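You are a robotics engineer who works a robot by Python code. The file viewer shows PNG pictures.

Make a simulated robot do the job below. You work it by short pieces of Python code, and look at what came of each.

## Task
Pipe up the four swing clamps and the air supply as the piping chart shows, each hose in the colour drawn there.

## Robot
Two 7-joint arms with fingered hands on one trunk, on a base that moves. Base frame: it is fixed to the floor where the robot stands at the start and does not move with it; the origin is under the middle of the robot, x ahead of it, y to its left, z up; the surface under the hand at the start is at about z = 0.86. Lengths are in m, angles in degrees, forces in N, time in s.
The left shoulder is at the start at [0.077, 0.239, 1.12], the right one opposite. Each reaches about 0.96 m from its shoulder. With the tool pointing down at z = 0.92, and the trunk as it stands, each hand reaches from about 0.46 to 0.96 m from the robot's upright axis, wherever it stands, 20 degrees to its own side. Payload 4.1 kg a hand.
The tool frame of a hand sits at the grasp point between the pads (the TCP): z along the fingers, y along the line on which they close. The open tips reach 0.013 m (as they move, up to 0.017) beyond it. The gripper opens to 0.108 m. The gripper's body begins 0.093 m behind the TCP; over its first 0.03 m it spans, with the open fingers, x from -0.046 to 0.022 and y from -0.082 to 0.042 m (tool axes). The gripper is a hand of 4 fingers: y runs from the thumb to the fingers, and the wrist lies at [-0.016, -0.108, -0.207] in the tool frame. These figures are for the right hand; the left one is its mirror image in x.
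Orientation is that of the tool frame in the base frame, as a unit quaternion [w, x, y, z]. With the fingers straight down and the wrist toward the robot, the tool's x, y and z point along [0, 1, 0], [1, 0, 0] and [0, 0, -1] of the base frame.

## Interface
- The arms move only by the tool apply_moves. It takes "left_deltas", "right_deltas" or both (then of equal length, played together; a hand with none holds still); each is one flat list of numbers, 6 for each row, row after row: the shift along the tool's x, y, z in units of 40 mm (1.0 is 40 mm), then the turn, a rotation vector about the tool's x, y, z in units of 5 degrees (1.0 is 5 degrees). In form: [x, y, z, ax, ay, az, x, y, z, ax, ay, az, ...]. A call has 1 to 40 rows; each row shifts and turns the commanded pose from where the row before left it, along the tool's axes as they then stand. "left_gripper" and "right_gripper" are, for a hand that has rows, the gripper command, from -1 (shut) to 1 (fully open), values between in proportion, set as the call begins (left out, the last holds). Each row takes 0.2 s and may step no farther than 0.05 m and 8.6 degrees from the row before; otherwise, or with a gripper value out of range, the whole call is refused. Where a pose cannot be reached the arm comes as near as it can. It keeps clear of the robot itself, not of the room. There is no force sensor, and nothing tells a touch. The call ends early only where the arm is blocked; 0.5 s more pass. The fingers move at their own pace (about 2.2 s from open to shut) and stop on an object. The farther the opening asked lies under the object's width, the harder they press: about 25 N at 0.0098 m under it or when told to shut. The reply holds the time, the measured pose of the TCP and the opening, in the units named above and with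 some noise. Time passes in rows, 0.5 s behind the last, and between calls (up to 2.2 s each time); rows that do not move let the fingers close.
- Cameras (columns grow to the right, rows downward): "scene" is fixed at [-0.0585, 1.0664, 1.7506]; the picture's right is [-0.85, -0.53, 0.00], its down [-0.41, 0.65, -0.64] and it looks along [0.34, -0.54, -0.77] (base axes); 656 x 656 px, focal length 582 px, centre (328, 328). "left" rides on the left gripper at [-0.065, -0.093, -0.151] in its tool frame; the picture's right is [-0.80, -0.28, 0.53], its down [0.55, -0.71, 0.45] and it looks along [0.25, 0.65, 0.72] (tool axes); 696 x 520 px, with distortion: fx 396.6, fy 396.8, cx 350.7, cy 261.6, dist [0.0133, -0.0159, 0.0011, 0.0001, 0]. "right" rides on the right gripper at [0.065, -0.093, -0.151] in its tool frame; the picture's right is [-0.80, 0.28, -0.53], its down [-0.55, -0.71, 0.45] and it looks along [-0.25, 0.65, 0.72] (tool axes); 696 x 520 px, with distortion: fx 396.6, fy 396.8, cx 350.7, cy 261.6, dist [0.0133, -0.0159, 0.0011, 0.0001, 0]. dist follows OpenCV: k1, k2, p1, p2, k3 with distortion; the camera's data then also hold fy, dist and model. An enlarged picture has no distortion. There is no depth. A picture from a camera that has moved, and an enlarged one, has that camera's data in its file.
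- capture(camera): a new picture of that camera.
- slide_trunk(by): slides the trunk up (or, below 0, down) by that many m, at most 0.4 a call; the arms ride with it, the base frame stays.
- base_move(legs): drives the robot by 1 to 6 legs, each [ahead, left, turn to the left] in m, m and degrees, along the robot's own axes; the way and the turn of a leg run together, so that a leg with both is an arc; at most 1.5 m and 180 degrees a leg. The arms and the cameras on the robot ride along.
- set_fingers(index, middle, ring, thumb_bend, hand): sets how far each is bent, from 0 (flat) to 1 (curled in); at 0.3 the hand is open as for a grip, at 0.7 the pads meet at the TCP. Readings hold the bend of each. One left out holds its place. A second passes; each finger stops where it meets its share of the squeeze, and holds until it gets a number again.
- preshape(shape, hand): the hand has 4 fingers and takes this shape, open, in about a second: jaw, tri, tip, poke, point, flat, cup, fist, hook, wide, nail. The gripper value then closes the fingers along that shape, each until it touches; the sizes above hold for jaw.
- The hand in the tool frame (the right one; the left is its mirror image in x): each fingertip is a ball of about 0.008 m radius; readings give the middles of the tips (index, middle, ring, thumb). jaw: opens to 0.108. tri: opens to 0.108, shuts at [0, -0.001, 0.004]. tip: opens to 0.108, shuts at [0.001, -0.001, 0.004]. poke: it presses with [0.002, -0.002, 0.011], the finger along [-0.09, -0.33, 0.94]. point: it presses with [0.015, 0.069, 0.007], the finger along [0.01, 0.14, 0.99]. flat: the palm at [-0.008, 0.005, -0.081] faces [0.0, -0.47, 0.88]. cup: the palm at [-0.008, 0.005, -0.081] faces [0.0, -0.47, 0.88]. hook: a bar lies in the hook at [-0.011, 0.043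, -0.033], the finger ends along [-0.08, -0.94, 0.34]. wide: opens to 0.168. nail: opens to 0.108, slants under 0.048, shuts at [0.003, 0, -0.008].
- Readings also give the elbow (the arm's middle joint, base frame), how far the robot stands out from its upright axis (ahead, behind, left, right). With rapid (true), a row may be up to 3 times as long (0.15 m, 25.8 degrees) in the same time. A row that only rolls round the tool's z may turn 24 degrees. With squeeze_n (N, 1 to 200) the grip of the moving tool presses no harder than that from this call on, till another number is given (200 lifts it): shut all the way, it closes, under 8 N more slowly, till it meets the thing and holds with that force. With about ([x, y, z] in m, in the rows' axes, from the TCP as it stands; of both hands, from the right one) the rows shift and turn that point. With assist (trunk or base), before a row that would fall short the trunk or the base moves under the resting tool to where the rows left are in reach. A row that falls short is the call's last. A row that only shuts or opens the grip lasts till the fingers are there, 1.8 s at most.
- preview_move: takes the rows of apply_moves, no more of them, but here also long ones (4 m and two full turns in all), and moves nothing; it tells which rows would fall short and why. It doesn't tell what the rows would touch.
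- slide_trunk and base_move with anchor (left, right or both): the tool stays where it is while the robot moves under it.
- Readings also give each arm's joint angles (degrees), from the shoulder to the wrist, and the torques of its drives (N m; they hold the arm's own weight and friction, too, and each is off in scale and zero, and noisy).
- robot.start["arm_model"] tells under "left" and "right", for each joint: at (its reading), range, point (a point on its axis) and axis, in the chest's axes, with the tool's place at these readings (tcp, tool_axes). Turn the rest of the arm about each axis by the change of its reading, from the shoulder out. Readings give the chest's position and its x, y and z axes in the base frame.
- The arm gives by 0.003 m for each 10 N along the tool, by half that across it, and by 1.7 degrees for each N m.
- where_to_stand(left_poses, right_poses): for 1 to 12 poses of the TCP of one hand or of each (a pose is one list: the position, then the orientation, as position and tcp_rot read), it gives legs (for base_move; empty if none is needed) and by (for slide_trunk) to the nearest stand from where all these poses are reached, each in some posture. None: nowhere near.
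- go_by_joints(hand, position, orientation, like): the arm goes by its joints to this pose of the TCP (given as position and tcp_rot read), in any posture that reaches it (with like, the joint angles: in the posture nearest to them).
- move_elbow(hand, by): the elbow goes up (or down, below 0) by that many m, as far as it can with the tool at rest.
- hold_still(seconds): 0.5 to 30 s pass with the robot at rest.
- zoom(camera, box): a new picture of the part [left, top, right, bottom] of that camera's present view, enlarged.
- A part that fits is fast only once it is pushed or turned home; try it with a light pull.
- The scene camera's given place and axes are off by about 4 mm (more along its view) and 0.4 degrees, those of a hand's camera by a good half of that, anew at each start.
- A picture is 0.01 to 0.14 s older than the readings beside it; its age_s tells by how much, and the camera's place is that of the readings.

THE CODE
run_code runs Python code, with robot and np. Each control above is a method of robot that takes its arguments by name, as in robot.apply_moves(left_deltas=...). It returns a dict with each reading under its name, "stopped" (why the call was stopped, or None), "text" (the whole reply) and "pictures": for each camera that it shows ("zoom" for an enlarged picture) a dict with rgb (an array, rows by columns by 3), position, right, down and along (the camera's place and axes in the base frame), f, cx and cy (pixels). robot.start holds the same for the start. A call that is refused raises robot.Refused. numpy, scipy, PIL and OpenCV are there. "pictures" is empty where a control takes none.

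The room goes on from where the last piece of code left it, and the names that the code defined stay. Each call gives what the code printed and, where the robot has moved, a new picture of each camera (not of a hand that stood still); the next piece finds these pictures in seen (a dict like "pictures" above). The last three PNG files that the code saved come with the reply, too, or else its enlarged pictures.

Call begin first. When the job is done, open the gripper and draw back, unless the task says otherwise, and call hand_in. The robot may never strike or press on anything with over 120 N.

Request:
begin()

```text
The code runs in /workdir/runs/start0.
t: 0.0
left_position: [0.4831, 0.5093, 1.2061]
left_tcp_rot: [0.001, 0.707, 0.707, -0.001]
left_grip_width: 0.1076
left_shape: jaw
left_bend: [0.3, 0.3, 0.3, 0.3]
left_fingertips: [[-0.0088, 0.0611, 0.0049], [0.0103, 0.0606, 0.0041], [0.0284, 0.0621, 0.0003], [0.0067, -0.061, 0.0016]]
left_joint angles: [20.0, 97.6, 24.2, 113.5, 96.6, -93.9, 31.5]
left_joint torques: [8.75, 17.49, 7.2, -3.94, -1.19, 0.34, -0.07]
left_elbow: [0.121, 0.6145, 1.1955]
right_position: [0.6233, 0.0888, 1.153]
right_tcp_rot: [-0.001, 0.707, 0.707, -0.001]
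right_grip_width: 0.1075
right_shape: jaw
right_bend: [0.3, 0.3, 0.3, 0.3]
right_fingertips: [[0.0093, 0.0606, 0.0042], [-0.0097, 0.0627, 0.0039], [-0.0277, 0.0622, 0.0007], [-0.007, -0.0609, 0.0019]]
right_joint angles: [109.2, 30.7, -64.1, 76.7, -106.2, 93.7, -112.5]
right_joint torques: [22.26, 8.71, 8.3, -2.29, 0.01, -0.23, 0.35]
right_elbow: [0.4448, -0.2497, 1.2953]
trunk travel left (down, up): [-0.625, 0.315]
robot x, y, heading: [-0.0037, 0.0038, -0.0]
stands out: [0.706, 0.289, 0.688, 0.319]
chest position: [0.0044, 0.0022, 1.1181]
chest axes: [[1.0, 0.0, -0.0036], [0.0, 1.0, -0.0022], [0.0036, 0.0022, 1.0]]
at 0 s; pictures: scene, right, left
```

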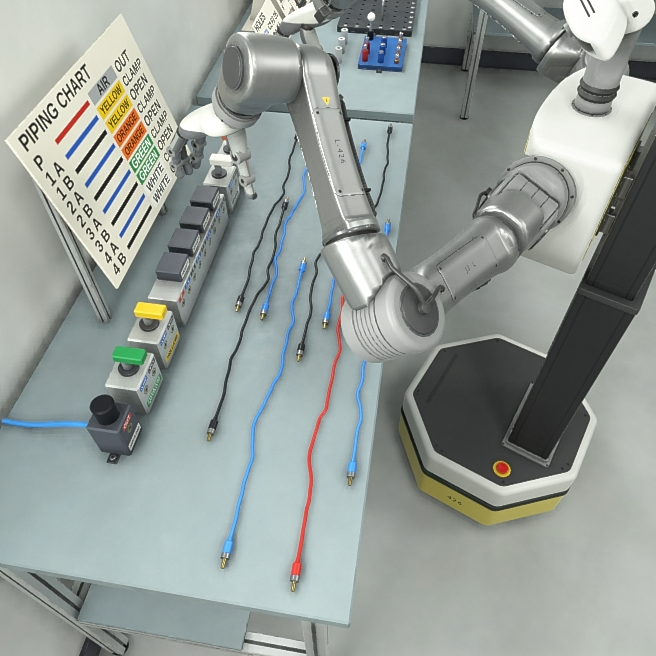

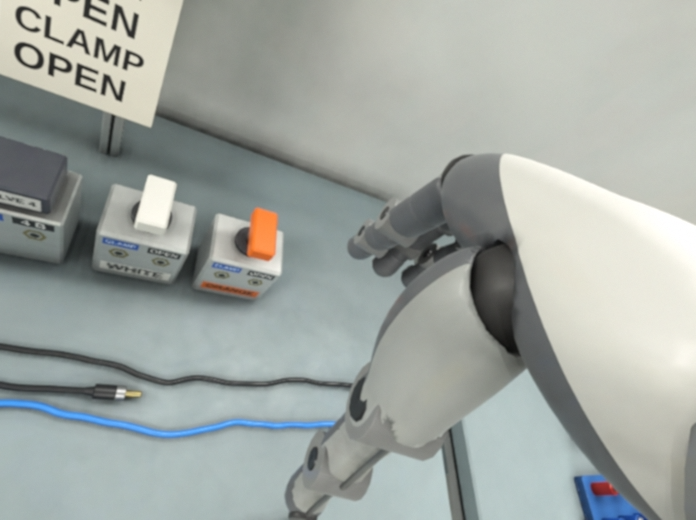

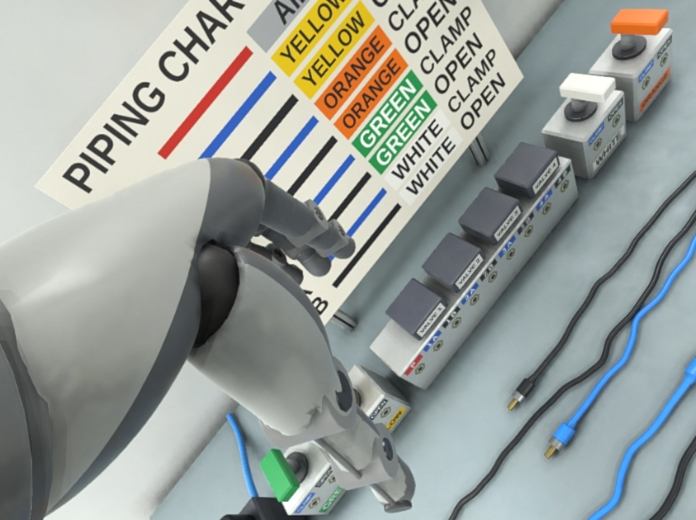

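```python
import json
print(robot.start.keys())
print(robot.start['arm_model'])
for k,v in robot.start['pictures'].items():
    print(k,{a:(b if a!='rgb' else b.shape) for a,b in v.items()})
r=robot.zoom(camera='scene',box=[0,10,220,300])
r=robot.zoom(camera='scene',box=[60,260,260,480])
r=robot.zoom(camera='scene',box=[170,100,440,380])
```

```text
dict_keys(['stopped', 'text', 't', 'left_position', 'left_tcp_rot', 'left_grip_width', 'left_shape', 'left_bend', 'left_fingertips', 'left_joint angles', 'left_joint torques', 'left_elbow', 'right_position', 'right_tcp_rot', 'right_grip_width', 'right_shape', 'right_bend', 'right_fingertips', 'right_joint angles', 'right_joint torques', 'right_elbow', 'trunk travel left (down, up)', 'robot x, y, heading', 'stands out', 'chest position', 'chest axes', 'pictures', 'arm_model'])
{'left': {'at': [19.96, 97.64, 24.18, 113.53, 96.61, -93.89, 31.52], 'range': [[-66.0, 170.0], [-23.0, 147.0], [-147.0, 147.0], [2.0, 144.0], [-164.0, 164.0], [-115.0, 115.0], [-172.0, 172.0]], 'point': [[0.066, 0.1632, 0.0009], [0.0734, 0.2364, 0.0023], [0.0799, 0.3498, 0.019], [0.1175, 0.6101, 0.0793], [0.1953, 0.5816, 0.1521], [0.3649, 0.5196, 0.3005], [0.3983, 0.5198, 0.2568]], 'axis': [[0.0011, -0.9547, -0.2977], [0.9387, -0.1016, 0.3293], [-0.0561, -0.9879, -0.1449], [0.6947, 0.0656, -0.7163], [-0.6351, 0.5235, -0.568], [-0.4154, -0.8514, -0.3202], [-0.6067, -0.003, 0.795]], 'slides': [False, False, False, False, False, False, False], 'tcp': [0.4744, 0.5042, 0.0942], 'tool_axes': [[-0.0002, 1.0, 0.0036], [1.0, 0.0002, 0.0061], [0.0061, 0.0036, -1.0]]}, 'right': {'at': [109.24, 30.69, -64.08, 76.66, -106.16, 93.72, -112.46], 'range': [[-66.0, 170.0], [-23.0, 147.0], [-147.0, 147.0], [2.0, 144.0], [-164.0, 164.0], [-115.0, 115.0], [-172.0, 172.0]],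 'point': [[0.066, -0.1682, 0.0002], [0.0864, -0.2333, 0.0277], [0.1917, -0.2481, 0.0711], [0.4391, -0.2519, 0.1789], [0.4947, -0.1657, 0.2192], [0.506, 0.0661, 0.247], [0.5394, 0.0663, 0.2033]], 'axis': [[-0.001, -0.956, 0.2934], [0.3327, -0.277, -0.9014], [0.9167, -0.1293, 0.3781], [-0.3959, -0.167, 0.903], [0.2637, 0.9212, 0.286], [-0.7346, 0.384, -0.5594], [0.6067, 0.0027, -0.7949]], 'slides': [False, False, False, False, False, False, False], 'tcp': [0.6155, 0.083, 0.0408], 'tool_axes': [[0.0, 1.0, 0.0034], [1.0, 0.0, 0.0061], [0.0061, 0.0034, -1.0]]}}
scene {'position': array([-0.0585,  1.0664,  1.7506]), 'right': array([-0.8455, -0.534 ,  0.    ]), 'down': array([-0.4112,  0.651 , -0.6381]), 'along': array([ 0.3407, -0.5395, -0.77  ]), 'f': 581.7, 'cx': 328.0, 'cy': 328.0, 'age_s': 0.055, 'rgb': (656, 656, 3)}
right {'position': array([0.5303, 0.1525, 1.3075]), 'right': array([ 0.2828, -0.7973,  0.5332]), 'down': array([-0.7069, -0.549 , -0.446 ]), 'along': array([ 0.6484, -0.2508, -0.7188]), 'f': 396.6, 'cx': 350.7, 'cy': 261.6, 'fy': 396.8, 'dist': array([ 0.0133, -0.0159,  0.0011,  0.0001,  0.    ]), 'model': 'radial', 'age_s': 0.034, 'rgb': (520, 696, 3)}
left {'position': array([0.3877, 0.4438, 1.3597]), 'right': array([-0.2835, -0.799 , -0.5304]), 'down': array([-0.7061,  0.5482, -0.4484]), 'along': array([ 0.649 ,  0.2475, -0.7195]), 'f': 396.6, 'cx': 350.7, 'cy': 261.6, 'fy': 396.8, 'dist': array([ 0.0133, -0.0159,  0.0011,  0.0001,  0.    ]), 'model': 'radial', 'age_s': 0.027, 'rgb': (520, 696, 3)}
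at 0 s; pictures: 002_zoom.png, 003_zoom.png, 004_zoom.png
```

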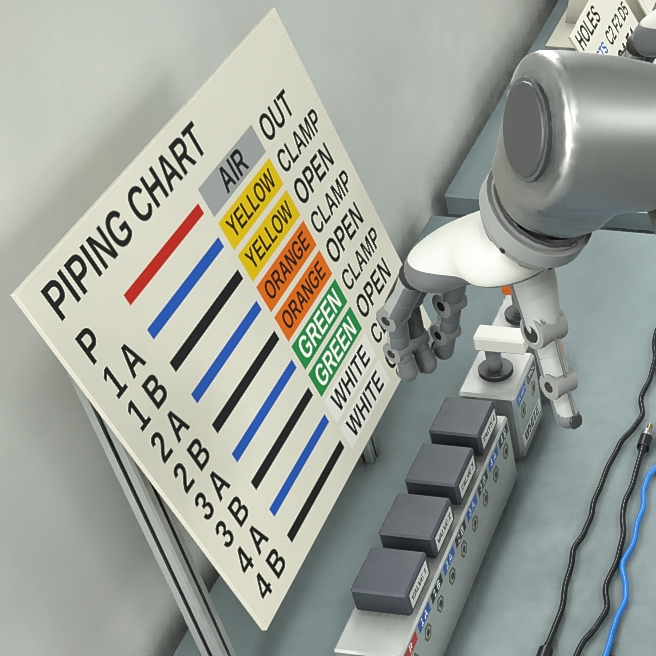

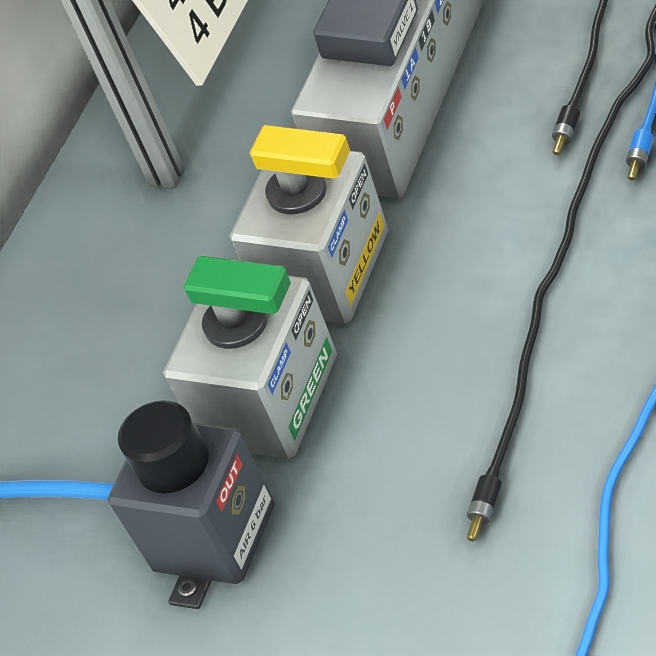

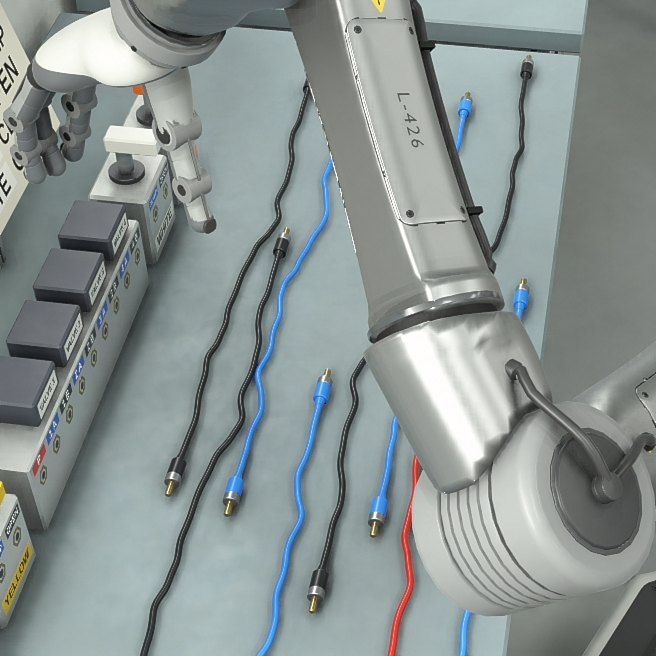

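```python
import numpy as np, cv2, time
from PIL import Image, ImageDraw
from scipy.spatial.transform import Rotation as Rot, Slerp
np.set_printoptions(precision=4,suppress=True,linewidth=160)
def q2R(q): return Rot.from_quat([q[1],q[2],q[3],q[0]]).as_matrix()
def R2q(R):
    q=Rot.from_matrix(R).as_quat(); return [float(q[3]),float(q[0]),float(q[1]),float(q[2])]
def camR(c): 
    M=np.array([c['right'],c['down'],c['along']],float).T
    U,_,Vt=np.linalg.svd(M); return U@Vt
def Kof(c): return np.array([[c['f'],0,c['cx']],[0,c.get('fy',c['f']),c['cy']],[0,0,1.]])
def ray(c,uv):
    uv=np.array(uv,float)
    if 'dist' in c and c['dist'] is not None:
        p=cv2.undistortPoints(uv.reshape(1,1,2),Kof(c),np.array(c['dist'],float)).ravel()
    else: p=np.array([(uv[0]-c['cx'])/c['f'],(uv[1]-c['cy'])/c.get('fy',c['f'])])
    d=camR(c)@np.array([p[0],p[1],1.]); return np.array(c['position'],float),d/np.linalg.norm(d)
def onplane(c,uv,val,ax=2):
    o,d=ray(c,uv); return o+d*(val-o[ax])/d[ax]
def proj(c,P):
    P=np.atleast_2d(np.array(P,float)); X=(P-c['position'])@camR(c)
    dist=np.array(c['dist'],float) if c.get('dist') is not None else np.zeros(5)
    uv,_=cv2.projectPoints(X,np.zeros(3),np.zeros(3),Kof(c),dist); uv=uv.reshape(-1,2)
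    return uv[0] if len(uv)==1 else uv
def tri(obs):
    A=np.zeros((3,3));b=np.zeros(3);rs=[ray(c,uv) for c,uv in obs]
    for o,d in rs:
        M=np.eye(3)-np.outer(d,d);A+=M;b+=M@o
    P=np.linalg.solve(A,b)
    return P,[float(np.linalg.norm((np.eye(3)-np.outer(d,d))@(P-o))) for o,d in rs]
S0=robot.start['pictures']
sc=S0['scene']
for n,uv in dict(redend=(294,585),blueend=(224,563),blk=(210,437),blue2=(351,481),corner=(351,622),corner2=(416,122),air=(126,455),green=(150,412),yel=(165,368),man=(192,326),blk2=(238,309),bl=(262,318),blkfar=(390,125)).items():
    print(n,onplane(sc,uv,0.86))
print(tri([(sc,(238,310)),(S0['left'],(510,409))]))
print(tri([(sc,(263,319)),(S0['left'],(547,456))]))
print(tri([(sc,(288,199)),(S0['right'],(141,395))]))
print(robot.start['text'])
```

```text
redend [0.118  0.8796 0.86  ]
blueend [0.2238 0.9095 0.86  ]
blk [0.3772 0.7569 0.86  ]
blue2 [0.1306 0.6966 0.86  ]
corner [0.0226 0.8776 0.86  ]
corner2 [ 0.5283 -0.3265  0.86  ]
air [0.4748 0.8588 0.86  ]
green [0.4994 0.775  0.86  ]
yel [0.5427 0.6888 0.86  ]
man [0.5676 0.5828 0.86  ]
blk2 [0.518 0.498 0.86 ]
bl [0.4621 0.4913 0.86  ]
blkfar [ 0.5828 -0.2738  0.86  ]
(array([0.5122, 0.503 , 0.8649]), [0.0009231483260693956, 0.0009231483260693128])
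(array([0.4565, 0.4941, 0.863 ]), [0.0005911879253785835, 0.0005911879253785091])
(array([0.6347, 0.1478, 0.859 ]), [0.001981307889260338, 0.001981307889260381])
t: 0.0
left_position: [0.4831, 0.5093, 1.2061]
left_tcp_rot: [0.001, 0.707, 0.707, -0.001]
left_grip_width: 0.1076
left_shape: jaw
left_bend: [0.3, 0.3, 0.3, 0.3]
left_fingertips: [[-0.0088, 0.0611, 0.0049], [0.0103, 0.0606, 0.0041], [0.0284, 0.0621, 0.0003], [0.0067, -0.061, 0.0016]]
left_joint angles: [20.0, 97.6, 24.2, 113.5, 96.6, -93.9, 31.5]
left_joint torques: [8.75, 17.49, 7.2, -3.94, -1.19, 0.34, -0.07]
left_elbow: [0.121, 0.6145, 1.1955]
right_position: [0.6233, 0.0888, 1.153]
right_tcp_rot: [-0.001, 0.707, 0.707, -0.001]
right_grip_width: 0.1075
right_shape: jaw
right_bend: [0.3, 0.3, 0.3, 0.3]
right_fingertips: [[0.0093, 0.0606, 0.0042], [-0.0097, 0.0627, 0.0039], [-0.0277, 0.0622, 0.0007], [-0.007, -0.0609, 0.0019]]
right_joint angles: [109.2, 30.7, -64.1, 76.7, -106.2, 93.7, -112.5]
right_joint torques: [22.26, 8.71, 8.3, -2.29, 0.01, -0.23, 0.35]
right_elbow: [0.4448, -0.2497, 1.2953]
trunk travel left (down, up): [-0.625, 0.315]
robot x, y, heading: [-0.0037, 0.0038, -0.0]
stands out: [0.706, 0.289, 0.688, 0.319]
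chest position: [0.0044, 0.0022, 1.1181]
chest axes: [[1.0, 0.0, -0.0036], [0.0, 1.0, -0.0022], [0.0036, 0.0022, 1.0]]
at 0 s; pictures: none, as the robot has not moved
```

```python
ST=dict(robot.start)
def upd(r):
    global ST
    for k,v in r.items():
        if k not in('pictures',): ST[k]=v
    if r.get('stopped'): print('STOPPED:',r['stopped'])
    return r
def pose(h): return np.array(ST[h+'_position'],float), q2R(ST[h+'_tcp_rot'])
TH=np.radians(22.8)
def setTH(th):
    global TH,RT
    TH=th; RT=Rot.from_euler('z',th).as_matrix()
setTH(TH)
def W(p): return RT@np.array(p,float)   # table frame -> base frame
def T(p): return np.array(p,float)@RT
def topdown(c,u0=0.3,u1=0.95,v0=-0.55,v1=0.85,res=0.001,z=0.865):
    vs=np.arange(v1,v0,-res);us=np.arange(u1,u0,-res)
    V,U=np.meshgrid(vs,us);P=np.stack([U,V,np.full_like(U,z)],-1).reshape(-1,3)@RT.T
    X=(P-c['position'])@camR(c)
    x=X[:,0]/X[:,2];y=X[:,1]/X[:,2]
    bad=(X[:,2]<0.02)|(np.abs(x)>1.2)|(np.abs(y)>1.2)
    if c.get('dist') is not None:
        k1,k2,p1,p2,k3=c['dist'];r2=x*x+y*y;s=1+k1*r2+k2*r2*r2
        x,y=x*s+2*p1*x*y+p2*(r2+2*x*x),y*s+p1*(r2+2*y*y)+2*p2*x*y
    mx=(x*c['f']+c['cx']);my=(y*c.get('fy',c['f'])+c['cy']);mx[bad]=-10
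    return cv2.remap(c['rgb'],mx.reshape(U.shape).astype('f4'),my.reshape(U.shape).astype('f4'),cv2.INTER_CUBIC)
def save(a,n): Image.fromarray(a).save(n)
r=upd(robot.base_move(legs=[[-0.1,0,0],[0,0,22.8]]))
print(r['text'])
```

```text
t: 2.4
left_position: [0.1503, 0.6559, 1.2056]
left_tcp_rot: [-0.001, 0.554, 0.833, 0.0]
left_grip_width: 0.1076
left_shape: jaw
left_bend: [0.3, 0.3, 0.3, 0.3]
left_fingertips: [[-0.0088, 0.0611, 0.0049], [0.0106, 0.0623, 0.0035], [0.0284, 0.0621, 0.0003], [0.0067, -0.061, 0.0016]]
left_joint angles: [20.0, 97.7, 24.1, 113.5, 96.7, -93.8, 31.6]
left_joint torques: [8.34, 17.09, 7.23, -4.26, -1.32, 0.29, -0.04]
left_elbow: [-0.2227, 0.6117, 1.1935]
right_position: [0.4423, 0.3215, 1.1518]
right_tcp_rot: [0.001, 0.554, 0.832, -0.002]
right_grip_width: 0.1075
right_shape: jaw
right_bend: [0.3, 0.3, 0.3, 0.3]
right_fingertips: [[0.0093, 0.0606, 0.0042], [-0.0097, 0.0627, 0.0039], [-0.0277, 0.0622, 0.0007], [-0.007, -0.0609, 0.0019]]
right_joint angles: [109.2, 30.7, -64.1, 76.5, -106.1, 93.7, -112.6]
right_joint torques: [23.39, 7.34, 8.75, -2.35, 0.04, -0.13, 0.39]
right_elbow: [0.4083, -0.0606, 1.2969]
trunk travel left (down, up): [-0.625, 0.315]
robot x, y, heading: [-0.0992, 0.0025, 23.1]
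stands out: [0.707, 0.289, 0.687, 0.32]
chest position: [-0.0955, 0.004, 1.118]
chest axes: [[0.922, 0.3871, -0.0041], [-0.3871, 0.922, -0.0014], [0.0032, 0.0029, 1.0]]
at 2 s; pictures: scene, right, left
```

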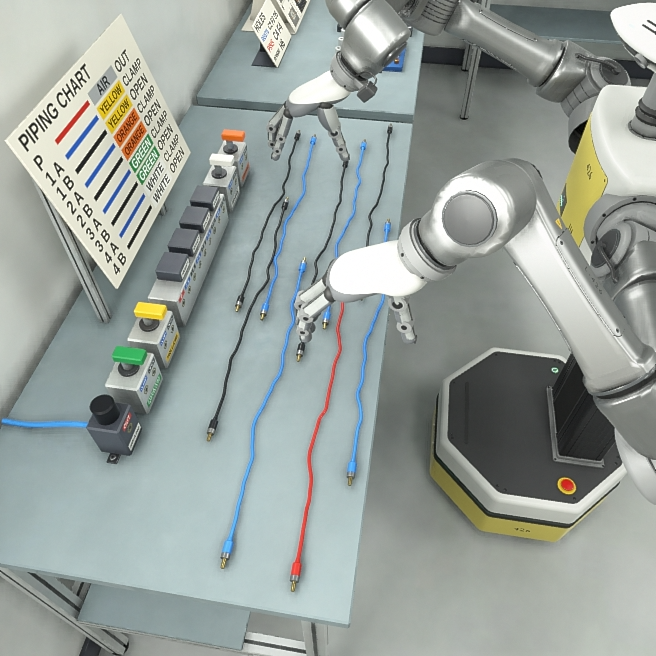

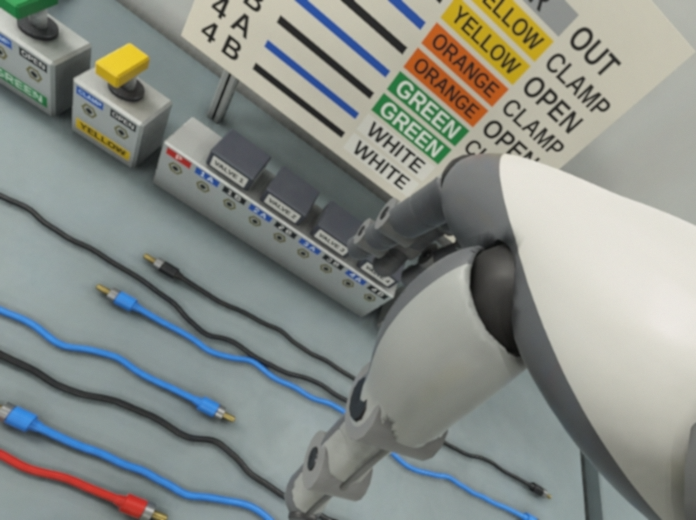

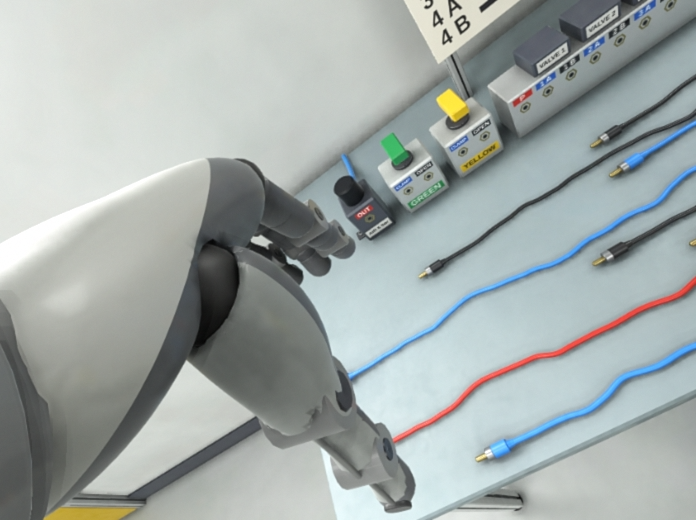

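```python
P1=dict(seen)
a=topdown(P1['scene']);b=topdown(sc)
save(np.vstack([a,b]),'td.png')
zr=robot.zoom(camera='right',box=[140,100,400,330])['pictures']['zoom']
zl=robot.zoom(camera='left',box=[330,60,560,250])['pictures']['zoom']
print({k:v for k,v in zr.items() if k!='rgb'},zr['rgb'].shape)
save(zr['rgb'],'zr.png');save(zl['rgb'],'zl.png')
```

```text
{'position': array([0.3333, 0.3463, 1.3063]), 'right': array([ 0.5718, -0.6243,  0.5322]), 'down': array([-0.4383, -0.7809, -0.445 ]), 'along': array([ 0.6934,  0.0211, -0.7202]), 'f': 892.9, 'cx': 529.2, 'cy': 363.4, 'age_s': 0.033} (517, 696, 3)
at 2 s; pictures: td.png, zr.png, zl.png
```

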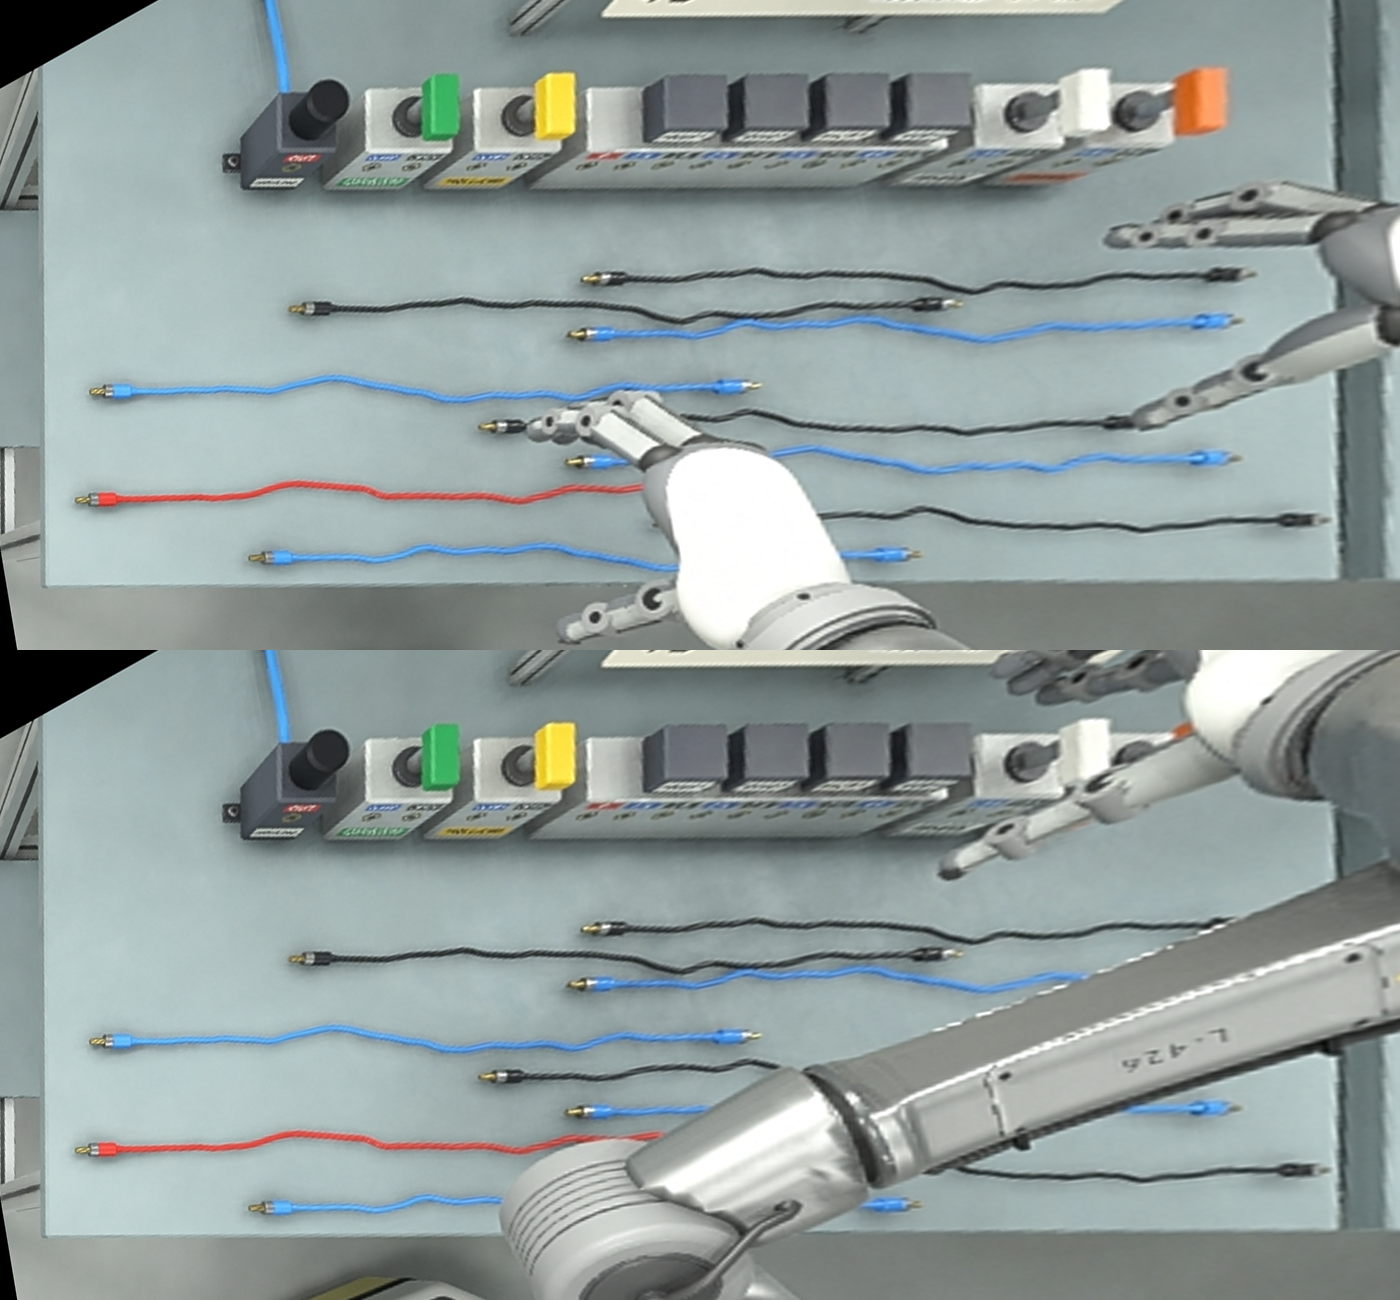

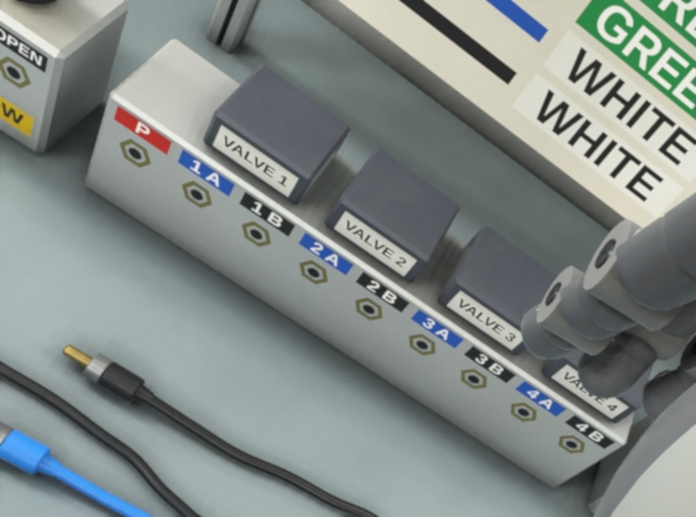

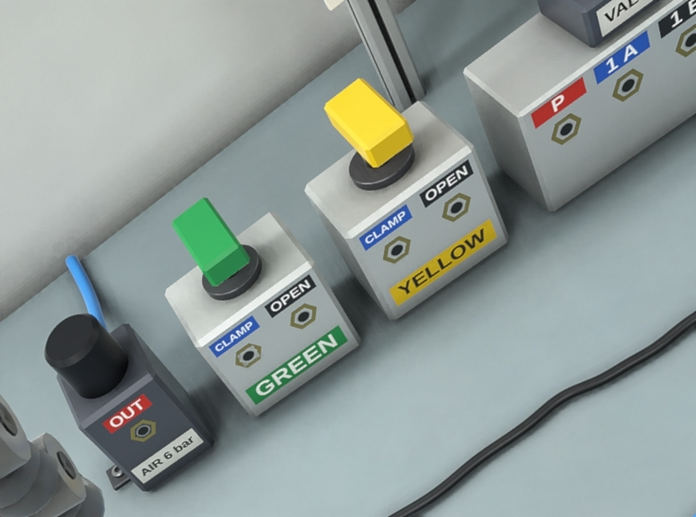

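```python
r=upd(robot.preshape(shape='tip',hand='right'))
r=upd(robot.preshape(shape='tri',hand='left'))
print(r['right_fingertips'],r['left_fingertips'],r['right_bend'],r['left_bend'])
r=upd(robot.apply_moves(left_deltas=[0]*6*8,right_deltas=[0]*6*8,left_gripper=-0.78,right_gripper=-0.78))
print(r['text'])
robot.zoom(camera='scene',box=[250,60,400,210])
robot.zoom(camera='scene',box=[280,230,430,380])
```

```text
[[0.0004, 0.0565, 0.0052], [-0.0103, -0.0043, -0.0511], [-0.0272, -0.0079, -0.0602], [-0.007, -0.0609, 0.0019]] [[-0.0094, 0.0605, 0.0041], [0.0106, 0.0623, 0.0035], [0.0269, -0.0078, -0.0542], [0.0067, -0.061, 0.0016]] [0.32, 0.93, 0.95, 0.31] [0.3, 0.3, 0.92, 0.31]
t: 8.6
left_position: [0.1485, 0.6544, 1.2067]
left_tcp_rot: [0.0, 0.555, 0.832, -0.001]
left_grip_width: 0.0123
left_shape: tri
left_bend: [0.66, 0.66, 0.95, 0.66]
left_fingertips: [[-0.0093, 0.013, 0.0042], [0.0099, 0.0137, 0.0043], [0.0274, -0.0085, -0.0593], [0.0001, -0.0153, 0.0028]]
left_joint angles: [19.8, 97.5, 24.7, 113.8, 96.7, -94.3, 31.8]
left_joint torques: [9.28, 18.07, 7.01, -4.03, -1.1, 0.44, -0.03]
left_elbow: [-0.2239, 0.6133, 1.1938]
right_position: [0.4421, 0.3216, 1.1551]
right_tcp_rot: [0.001, 0.554, 0.832, -0.001]
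right_grip_width: 0.0126
right_shape: tip
right_bend: [0.66, 0.93, 0.95, 0.65]
right_fingertips: [[0.0013, 0.013, 0.0043], [-0.0096, -0.0037, -0.0514], [-0.0278, -0.0069, -0.0597], [-0.0002, -0.015, 0.0028]]
right_joint angles: [109.3, 30.8, -64.1, 76.8, -106.1, 93.8, -112.4]
right_joint torques: [22.3, 8.15, 8.34, -2.6, 0.04, -0.23, 0.31]
right_elbow: [0.4088, -0.0621, 1.2954]
left joints allow a turn about the tool's z of: [90.0, -130.0]
right joints allow a turn about the tool's z of: [80.0, -50.0]
trunk travel left (down, up): [-0.625, 0.315]
robot x, y, heading: [-0.0992, 0.0025, 23.0]
stands out: [0.668, 0.289, 0.688, 0.319]
chest position: [-0.0963, 0.0037, 1.1175]
chest axes: [[0.9224, 0.3863, -0.0034], [-0.3863, 0.9224, -0.0022], [0.0023, 0.0033, 1.0]]
at 9 s; pictures: scene, right, left, 012_zoom.png, 013_zoom.png
```

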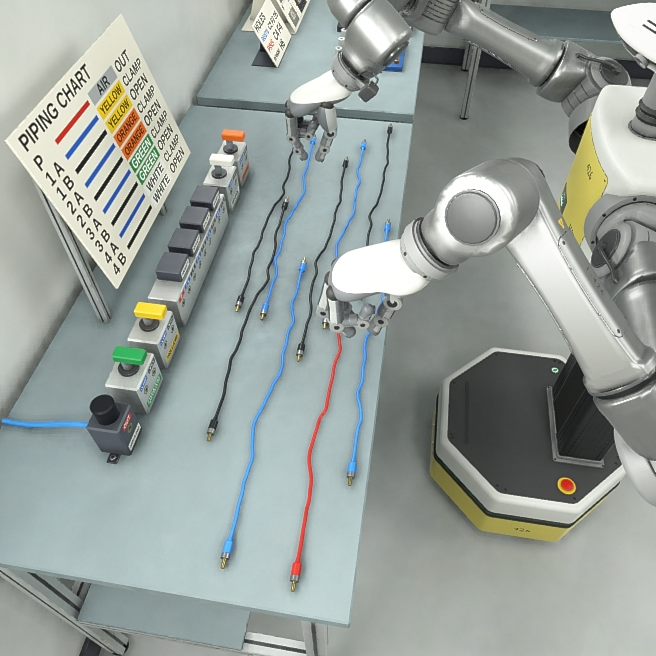

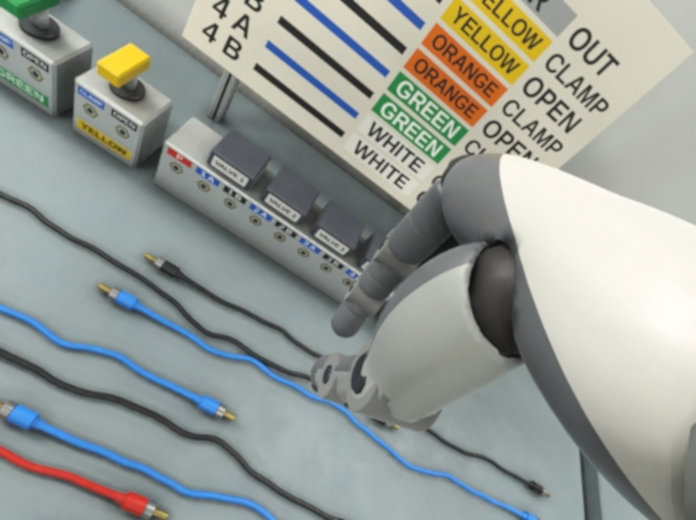

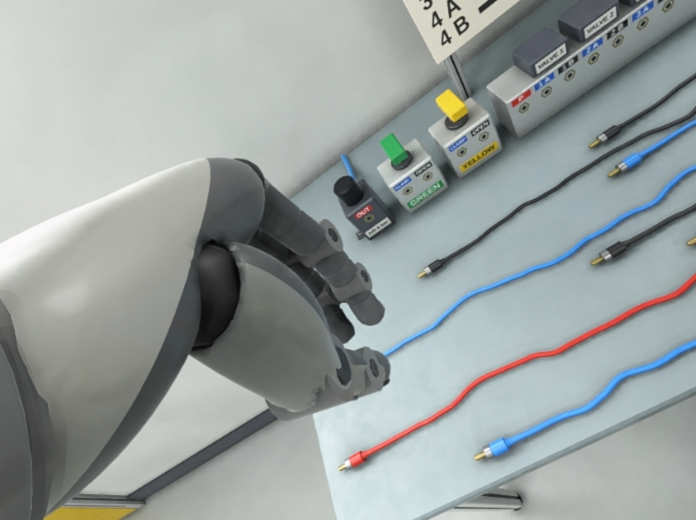

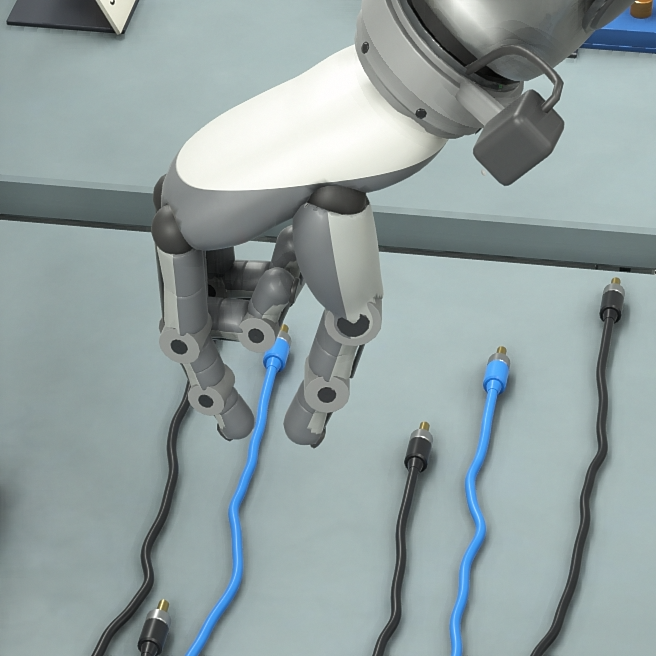

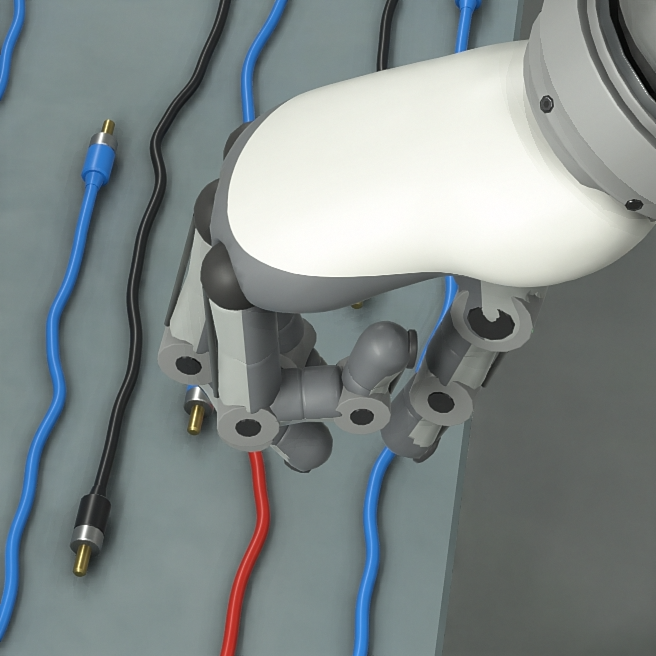

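```python
def Z(cam,box):
    return robot.zoom(camera=cam,box=[int(round(b)) for b in box])['pictures']['zoom']
def grid(img,step=50):
    im=Image.fromarray(img.copy());d=ImageDraw.Draw(im)
    for x in range(0,im.width,step):
        d.line([(x,0),(x,6)],fill=(255,0,255));d.text((x+2,6),str(x),fill=(255,0,255))
    for y in range(0,im.height,step):
        d.line([(0,y),(6,y)],fill=(255,0,255));d.text((8,y-4),str(y),fill=(255,0,255))
    return np.array(im)
zs1=Z('scene',[100,330,210,440]);zs2=Z('scene',[150,215,260,325]);zs3=Z('scene',[185,140,295,250])
zp=Z('left',[450,420,540,487])
save(np.hstack([zs1['rgb'],zs2['rgb']]),'a.png');save(np.hstack([zs3['rgb'][:520],zp['rgb'][:520] if zp['rgb'].shape[0]>=520 else np.pad(zp['rgb'],((0,520-zp['rgb'].shape[0]),(0,0),(0,0)))]),'b.png')
print(zp['rgb'].shape,zp['f'])
```

```text
(517, 696, 3) 3077.2
at 9 s; pictures: a.png, b.png
```

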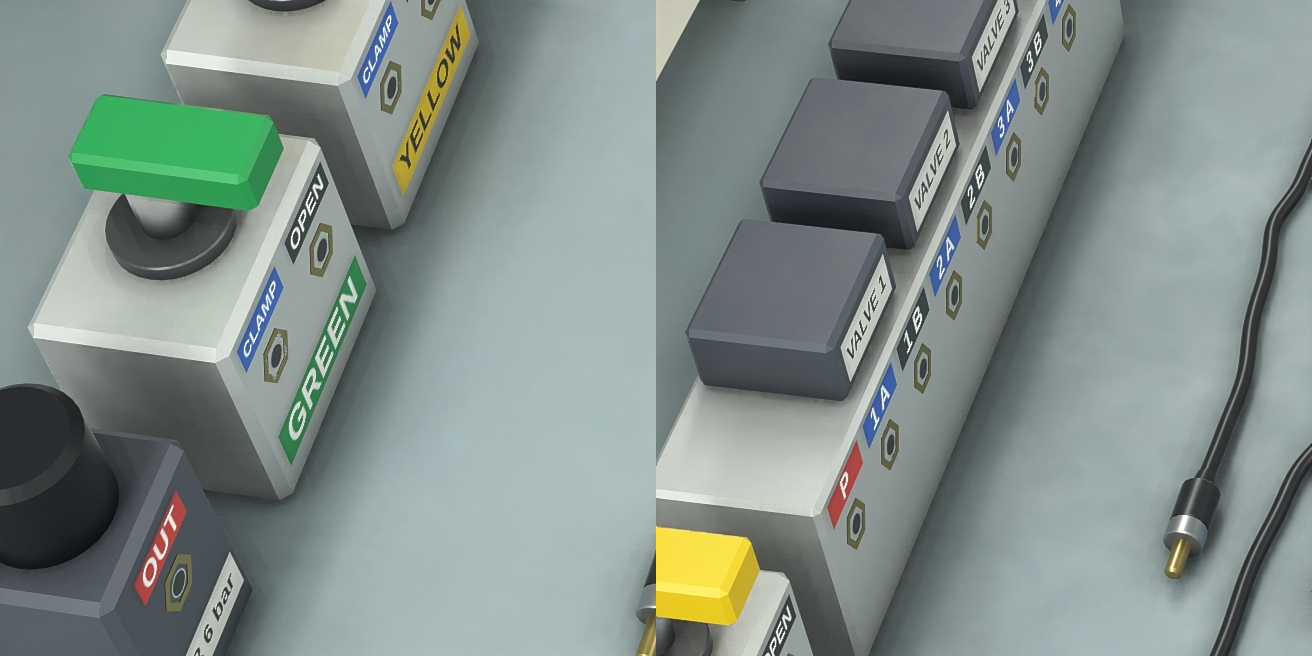

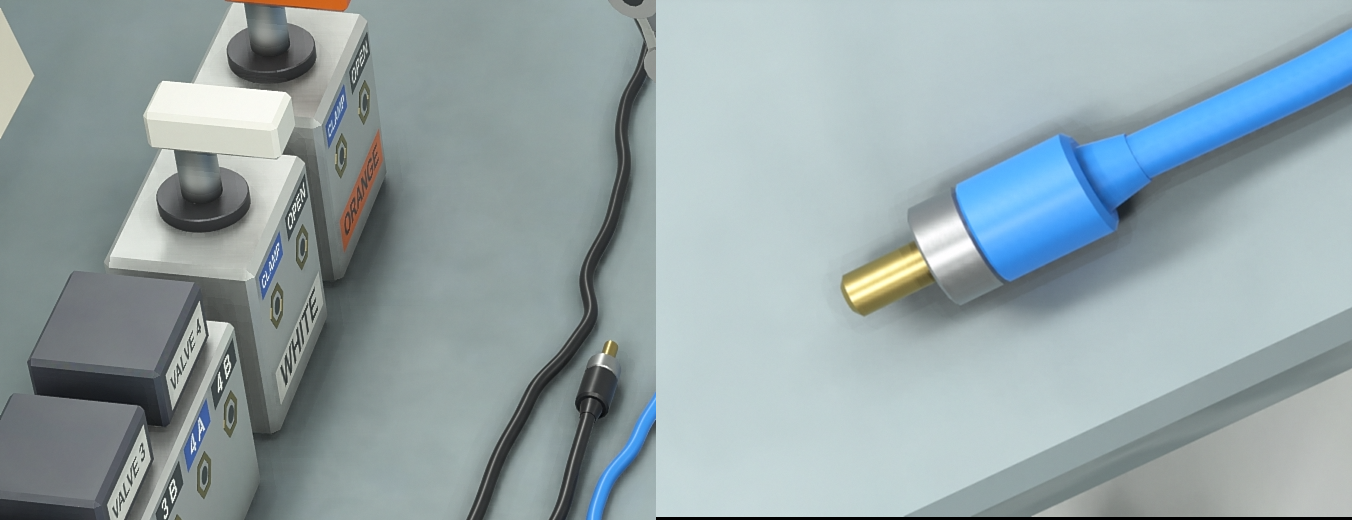

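```python
pts=[(196,297),(270,260),(279,255),(326,233),(436,182),(482,157)]
PP=[T(onplane(zp,p,0.867)) for p in pts]
for p in PP: print(p,np.linalg.norm(p-PP[0]))
print('dia',np.linalg.norm(onplane(zp,(300,186),0.867)-onplane(zp,(350,281),0.867)),'collar',np.linalg.norm(onplane(zp,(252,206),0.867)-onplane(zp,(304,305),0.867)),'pin',np.linalg.norm(onplane(zp,(190,275),0.867)-onplane(zp,(211,315),0.867)))
def darkc(c,uv,rad=9):
    g=c['rgb'].astype(float).mean(2);x,y=int(round(uv[0])),int(round(uv[1]))
    w=g[y-rad:y+rad+1,x-rad:x+rad+1]
    w=cv2.GaussianBlur(w,(0,0),0.7)
    ci=w[rad-3:rad+4,rad-3:rad+4];iy,ix=np.unravel_index(ci.argmin(),ci.shape);mn=ci.min()
    th=mn+0.4*(np.percentile(w,85)-mn)
    n,lab=cv2.connectedComponents((w<th).astype('u1'),connectivity=4);m=lab==lab[iy+rad-3,ix+rad-3]
    ys,xs=np.nonzero(m);return np.array([xs.mean()+x-rad,ys.mean()+y-rad]),m.sum()
obs={'AIR':[(zs1,(178,583)),(zl,(143,430))],'GC':[(zs1,(275,355)),(zl,(248,355))],'GO':[(zs1,(321,250)),(zl,(303,316))],'YC':[(zs1,(391,87)),(zl,(397,249))],
'P':[(zs2,(200,523)),(zl,(566,128)),(zr,(135,153))],'1A':[(zs2,(234,444)),(zl,(628,84)),(zr,(197,194))],'1B':[(zs2,(266,368)),(zr,(256,234))],'2A':[(zs2,(298,294)),(zr,(313,272))],
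'2B':[(zs2,(328,224)),(zr,(369,309))],'3A':[(zs2,(357,156)),(zr,(422,344))],'3B':[(zs2,(386,91)),(zr,(473,378))],'4A':[(zs3,(204,474)),(zr,(523,412))],'4B':[(zs3,(230,413)),(zr,(571,444))]}
for k,o in obs.items():
    P,e=tri(o);print(k,T(P),np.round(e,4))
```

```text
[0.3902 0.5995 0.867 ] 0.0
[0.3903 0.5873 0.867 ] 0.012203746152972537
[0.3904 0.5858 0.867 ] 0.013710221167724284
[0.3903 0.5783 0.867 ] 0.02126643919932221
[0.39   0.5609 0.867 ] 0.03866684819340653
[0.3902 0.5534 0.867 ] 0.04608840344334838
dia 0.013518028986262942 collar 0.014148228013177838 pin 0.005756536273598891
AIR [0.7625 0.5797 0.9048] [0.0001 0.0001]
GC [0.7631 0.5034 0.9046] [0.0004 0.0004]
GO [0.7632 0.4654 0.9043] [0.0003 0.0003]
YC [0.7639 0.4026 0.9038] [0.0004 0.0004]
P [0.7635 0.2986 0.9062] [0.0002 0.0016 0.0014]
1A [0.7639 0.2622 0.9058] [0.0002 0.0017 0.0016]
1B [0.7647 0.2265 0.9064] [0.0004 0.0004]
2A [0.7647 0.1902 0.9066] [0.0003 0.0003]
2B [0.7655 0.1533 0.9058] [0.0005 0.0005]
3A [0.7659 0.1171 0.9057] [0.0005 0.0005]
3B [0.7659 0.0809 0.9057] [0.0007 0.0007]
4A [0.7666 0.0435 0.9049] [0.0004 0.0004]
4B [0.7672 0.0066 0.9043] [0.0005 0.0005]
at 9 s; pictures: none, as the robot has not moved
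```

```python
L=[]
for i in range(8):
    r=upd(robot.hold_still(seconds=0.5)); L.append(list(r['right_position'])+list(r['right_tcp_rot'])+list(r['left_position'])+list(r['robot x, y, heading']))
L=np.array(L);print(L.mean(0),L.std(0))
L=[]
for i in range(6):
    r=robot.capture(camera='right');c=r['pictures']['right'];L.append(list(c['position'])+list(c['along']))
print(r.keys());print(np.array(L))
def Rhand(h,az,tilt,roll=0):
    # plug direction: azimuth az (deg, table frame, 0=into the ports, +90=left); hand leaning back by tilt
    a=np.radians(az);t=np.radians(tilt);d=np.array([np.cos(a),np.sin(a),0]);up=np.array([0,0,1.])
    x=d*np.cos(t)+up*np.sin(t);z=d*np.sin(t)-up*np.cos(t)
    if h=='left':x=-x
    R=np.array([x,np.cross(z,x),z]).T
    return RT@Rot.from_rotvec(d*np.radians(roll)).as_matrix()@R
def rows_between(p0,R0,p1,R1,step=0.03,ang=7,n=None):
    rv=Rot.from_matrix(R0.T@R1).as_rotvec();d=p1-p0
    if n is None: n=max(1,int(np.ceil(max(np.linalg.norm(d)/step,np.degrees(np.linalg.norm(rv))/ang))))
    rows=[];R=R0;dR=Rot.from_rotvec(rv/n).as_matrix()
    for i in range(n):
        rows.append(list(R.T@(d/n)/0.04)+list(np.degrees(rv/n)/5));R=R@dR
    return rows
def flat(rows): return [float(x) for r in rows for x in r]
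def prev(h,wps,step=0.05,ang=10):
    p,R=pose(h);rows=[]
    for p1,R1 in wps: rows+=rows_between(p,R,p1,R1,step,ang);p,R=p1,R1
    r=robot.preview_move(**{h+'_deltas':flat(rows)});print(len(rows),r['text'])
print(T(pose('right')[0]),T(pose('left')[0]),T(list(ST['robot x, y, heading'][:2])+[0]))
prev('right',[(W([0.67,0.24,0.98]),Rhand('right',90,30)),(W([0.67,0.24,0.872]),Rhand('right',90,30)),(W([0.67,0.24,0.93]),Rhand('right',90,30)),(W([0.70,0.153,0.91]),Rhand('right',0,30)),(W([0.75,0.153,0.91]),Rhand('right',0,30))])
```

```text
[ 0.4422  0.3218  1.155   0.001   0.554   0.832  -0.001   0.1486  0.6548  1.2067 -0.0992  0.0025 23.    ] [0.0001 0.     0.     0.     0.     0.     0.     0.     0.     0.     0.     0.     0.    ]
dict_keys(['stopped', 'text', 'taken', 'pictures'])
[[ 0.3311  0.3448  1.3059  0.6957  0.0197 -0.7181]
 [ 0.3311  0.3448  1.3059  0.6957  0.0197 -0.7181]
 [ 0.3311  0.3448  1.3059  0.6957  0.0197 -0.7181]
 [ 0.3311  0.3448  1.3059  0.6957  0.0197 -0.7181]
 [ 0.3311  0.3448  1.3059  0.6957  0.0197 -0.7181]
 [ 0.3311  0.3448  1.3059  0.6957  0.0197 -0.7181]]
[0.5324 0.1253 1.155 ] [0.3907 0.5461 1.2067] [-0.0905  0.0407  0.    ]
23 right hand would fall short: row 21, 22, 23 (row 21: joint 4 at its end (1 is at the shoulder); short by 0.009 m and 9.0 degrees; no clear posture reaches the last pose from here; it does with the base 0.2 m ahead and 0.0 to the left; with assist the robot looks for a place from which the rows are in reach)
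right fingertips at the last pose, as now bent (base frame): [[0.639, 0.42, 0.906], [0.599, 0.421, 0.949], [0.58, 0.417, 0.948], [0.627, 0.446, 0.907]]
at 13 s; pictures: scene
```

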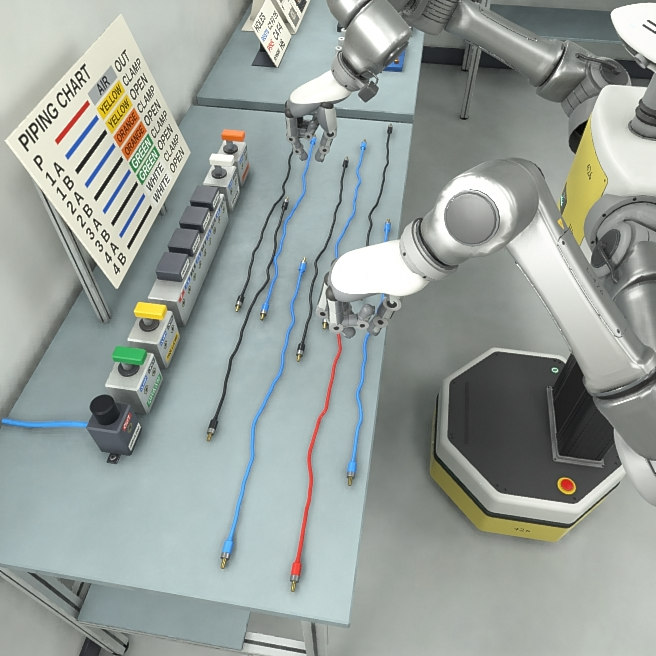

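```python
from scipy.optimize import least_squares
AM=robot.start['arm_model']
def fk(h,q,allp=False):
    m=AM[h];R=np.eye(3);t=np.zeros(3);pts=[]
    for i in range(7):
        a=np.array(m['axis'][i]);a=a/np.linalg.norm(a);p=np.array(m['point'][i])
        pts.append(R@p+t)
        Ri=Rot.from_rotvec(a*np.radians(q[i]-m['at'][i])).as_matrix()
        t=t+R@(p-Ri@p);R=R@Ri
    P=R@np.array(m['tcp'])+t;Rt=R@np.array(m['tool_axes']).T
    return (P,Rt,pts) if allp else (P,Rt)
def chest(): return np.array(ST['chest position']),np.array(ST['chest axes']).T
for h in('left','right'):
    c,C=chest();P,R_=fk(h,ST[h+'_joint angles']);print(c+C@P,pose(h)[0],np.degrees(Rot.from_matrix((C@R_).T@pose(h)[1]).magnitude()))
def ik(h,P,R,q0,c=None,C=None,w=0.0005):
    if c is None:c,C=chest()
    Pl=C.T@(P-c);Rl=C.T@R;rg=np.array(AM[h]['range']);q0=np.clip(np.array(q0,float),rg[:,0]+1,rg[:,1]-1)
    def f(q):
        p,r=fk(h,q);return np.r_[(p-Pl)*10,Rot.from_matrix(r@Rl.T).as_rotvec()*2,w*np.radians(q-q0)*10]
    s=least_squares(f,q0,bounds=(rg[:,0],rg[:,1]),max_nfev=60);q=s.x
    mar=np.minimum(q-rg[:,0],rg[:,1]-q)
    return q,np.linalg.norm(s.fun[:6]),mar.min(),int(mar.argmin())+1
def stand(u,v,z=1.118,hd=0): return W([u,v,z]),RT@Rot.from_euler('z',hd,degrees=True).as_matrix()
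qR=ST['right_joint angles'];qL=ST['left_joint angles']
for zc in(1.118,1.25):
  for dv in(0.0,0.15,0.3):
    c,C=stand(0.04,0.153+dv,zc);q=qR;print('chest z',zc,'base left of port by',dv)
    for P,R_ in[(W([0.67,0.24,0.872]),Rhand('right',90,30)),(W([0.45,0.24,0.872]),Rhand('right',90,30)),(W([0.75,0.153,0.91]),Rhand('right',0,30))]:
        q,e,m,j=ik('right',P,R_,q,c,C);print('  ',np.round(q),round(e,4),round(m),j,T(c+C@fk('right',q,True)[2][3]))
```

```text
[0.1455 0.651  1.2101] [0.1486 0.6548 1.2067] 0.33282733364156564
[0.4394 0.3174 1.1565] [0.4423 0.3218 1.155 ] 0.27340233286816046
chest z 1.118 base left of port by 0.0
   [  76.   36.  -70.   96. -131.   56.  -86.] 0.0001 33 5 [ 0.4898 -0.2003  1.0844]
   [  71.   31.  -69.  134. -145.   89.  -59.] 0.0 10 4 [ 0.489  -0.1778  1.0459]
   [  85.   15.  -67.   65. -140.  115.  -26.] 0.0 0 6 [ 0.5091 -0.0479  1.1086]
chest z 1.118 base left of port by 0.15
   [  64.   55.  -62.  104. -123.   50. -101.] 0.0 40 4 [ 0.4189 -0.1766  1.0729]
   [  26.   39.  -23.  144. -140.   92. -105.] 0.0135 0 4 [ 0.3005 -0.156   0.8635]
   [  77.   35.  -63.   85. -141.  115.  -30.] 0.0001 0 6 [ 0.4936 -0.0423  1.0955]
chest z 1.118 base left of port by 0.3
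   [  58.   73.  -65.  101. -101.   35. -126.] 0.0 43 4 [ 0.3323 -0.1082  1.1084]
   [  41.   94.  -54.  142. -129.   37.  -90.] 0.0 2 4 [ 0.2087 -0.1591  1.1613]
   [  67.   53.  -56.   93. -143.  108.  -39.] 0.0 7 6 [ 0.4352 -0.0086  1.0868]
chest z 1.25 base left of port by 0.0
   [  60.   30.  -68.   89. -145.   50.  -90.] 0.0 19 5 [ 0.4618 -0.1898  1.1083]
   [  59.   29.  -81.  126. -164.   79.  -60.] 0.0001 0 5 [ 0.4527 -0.1914  1.0906]
   [  68.    8.  -56.   61. -164.  111.  -31.] 0.0 0 5 [ 0.4788 -0.0355  1.1191]
chest z 1.25 base left of port by 0.15
   [  54.   49.  -66.   96. -135.   41. -101.] 0.0 29 5 [ 0.4066 -0.1604  1.1277]
   [  34.   54.  -59.  136. -160.   65.  -83.] 0.0 4 5 [ 0.3111 -0.2112  1.0651]
   [  58.   27.  -52.   81. -164.  112.  -36.] 0.0 0 5 [ 0.4602 -0.0271  1.0972]
chest z 1.25 base left of port by 0.3
   [  52.   66.  -73.   92. -110.   22. -124.] 0.0 48 7 [ 0.3475 -0.0891  1.1833]
   [  18.   78.  -47.  132. -147.   36.  -95.] 0.0001 12 4 [ 0.1978 -0.1533  1.1662]
   [  49.   43.  -44.   89. -163.  104.  -44.] 0.0002 1 5 [0.4068 0.0125 1.095 ]
at 13 s; pictures: none, as the robot has not moved
```

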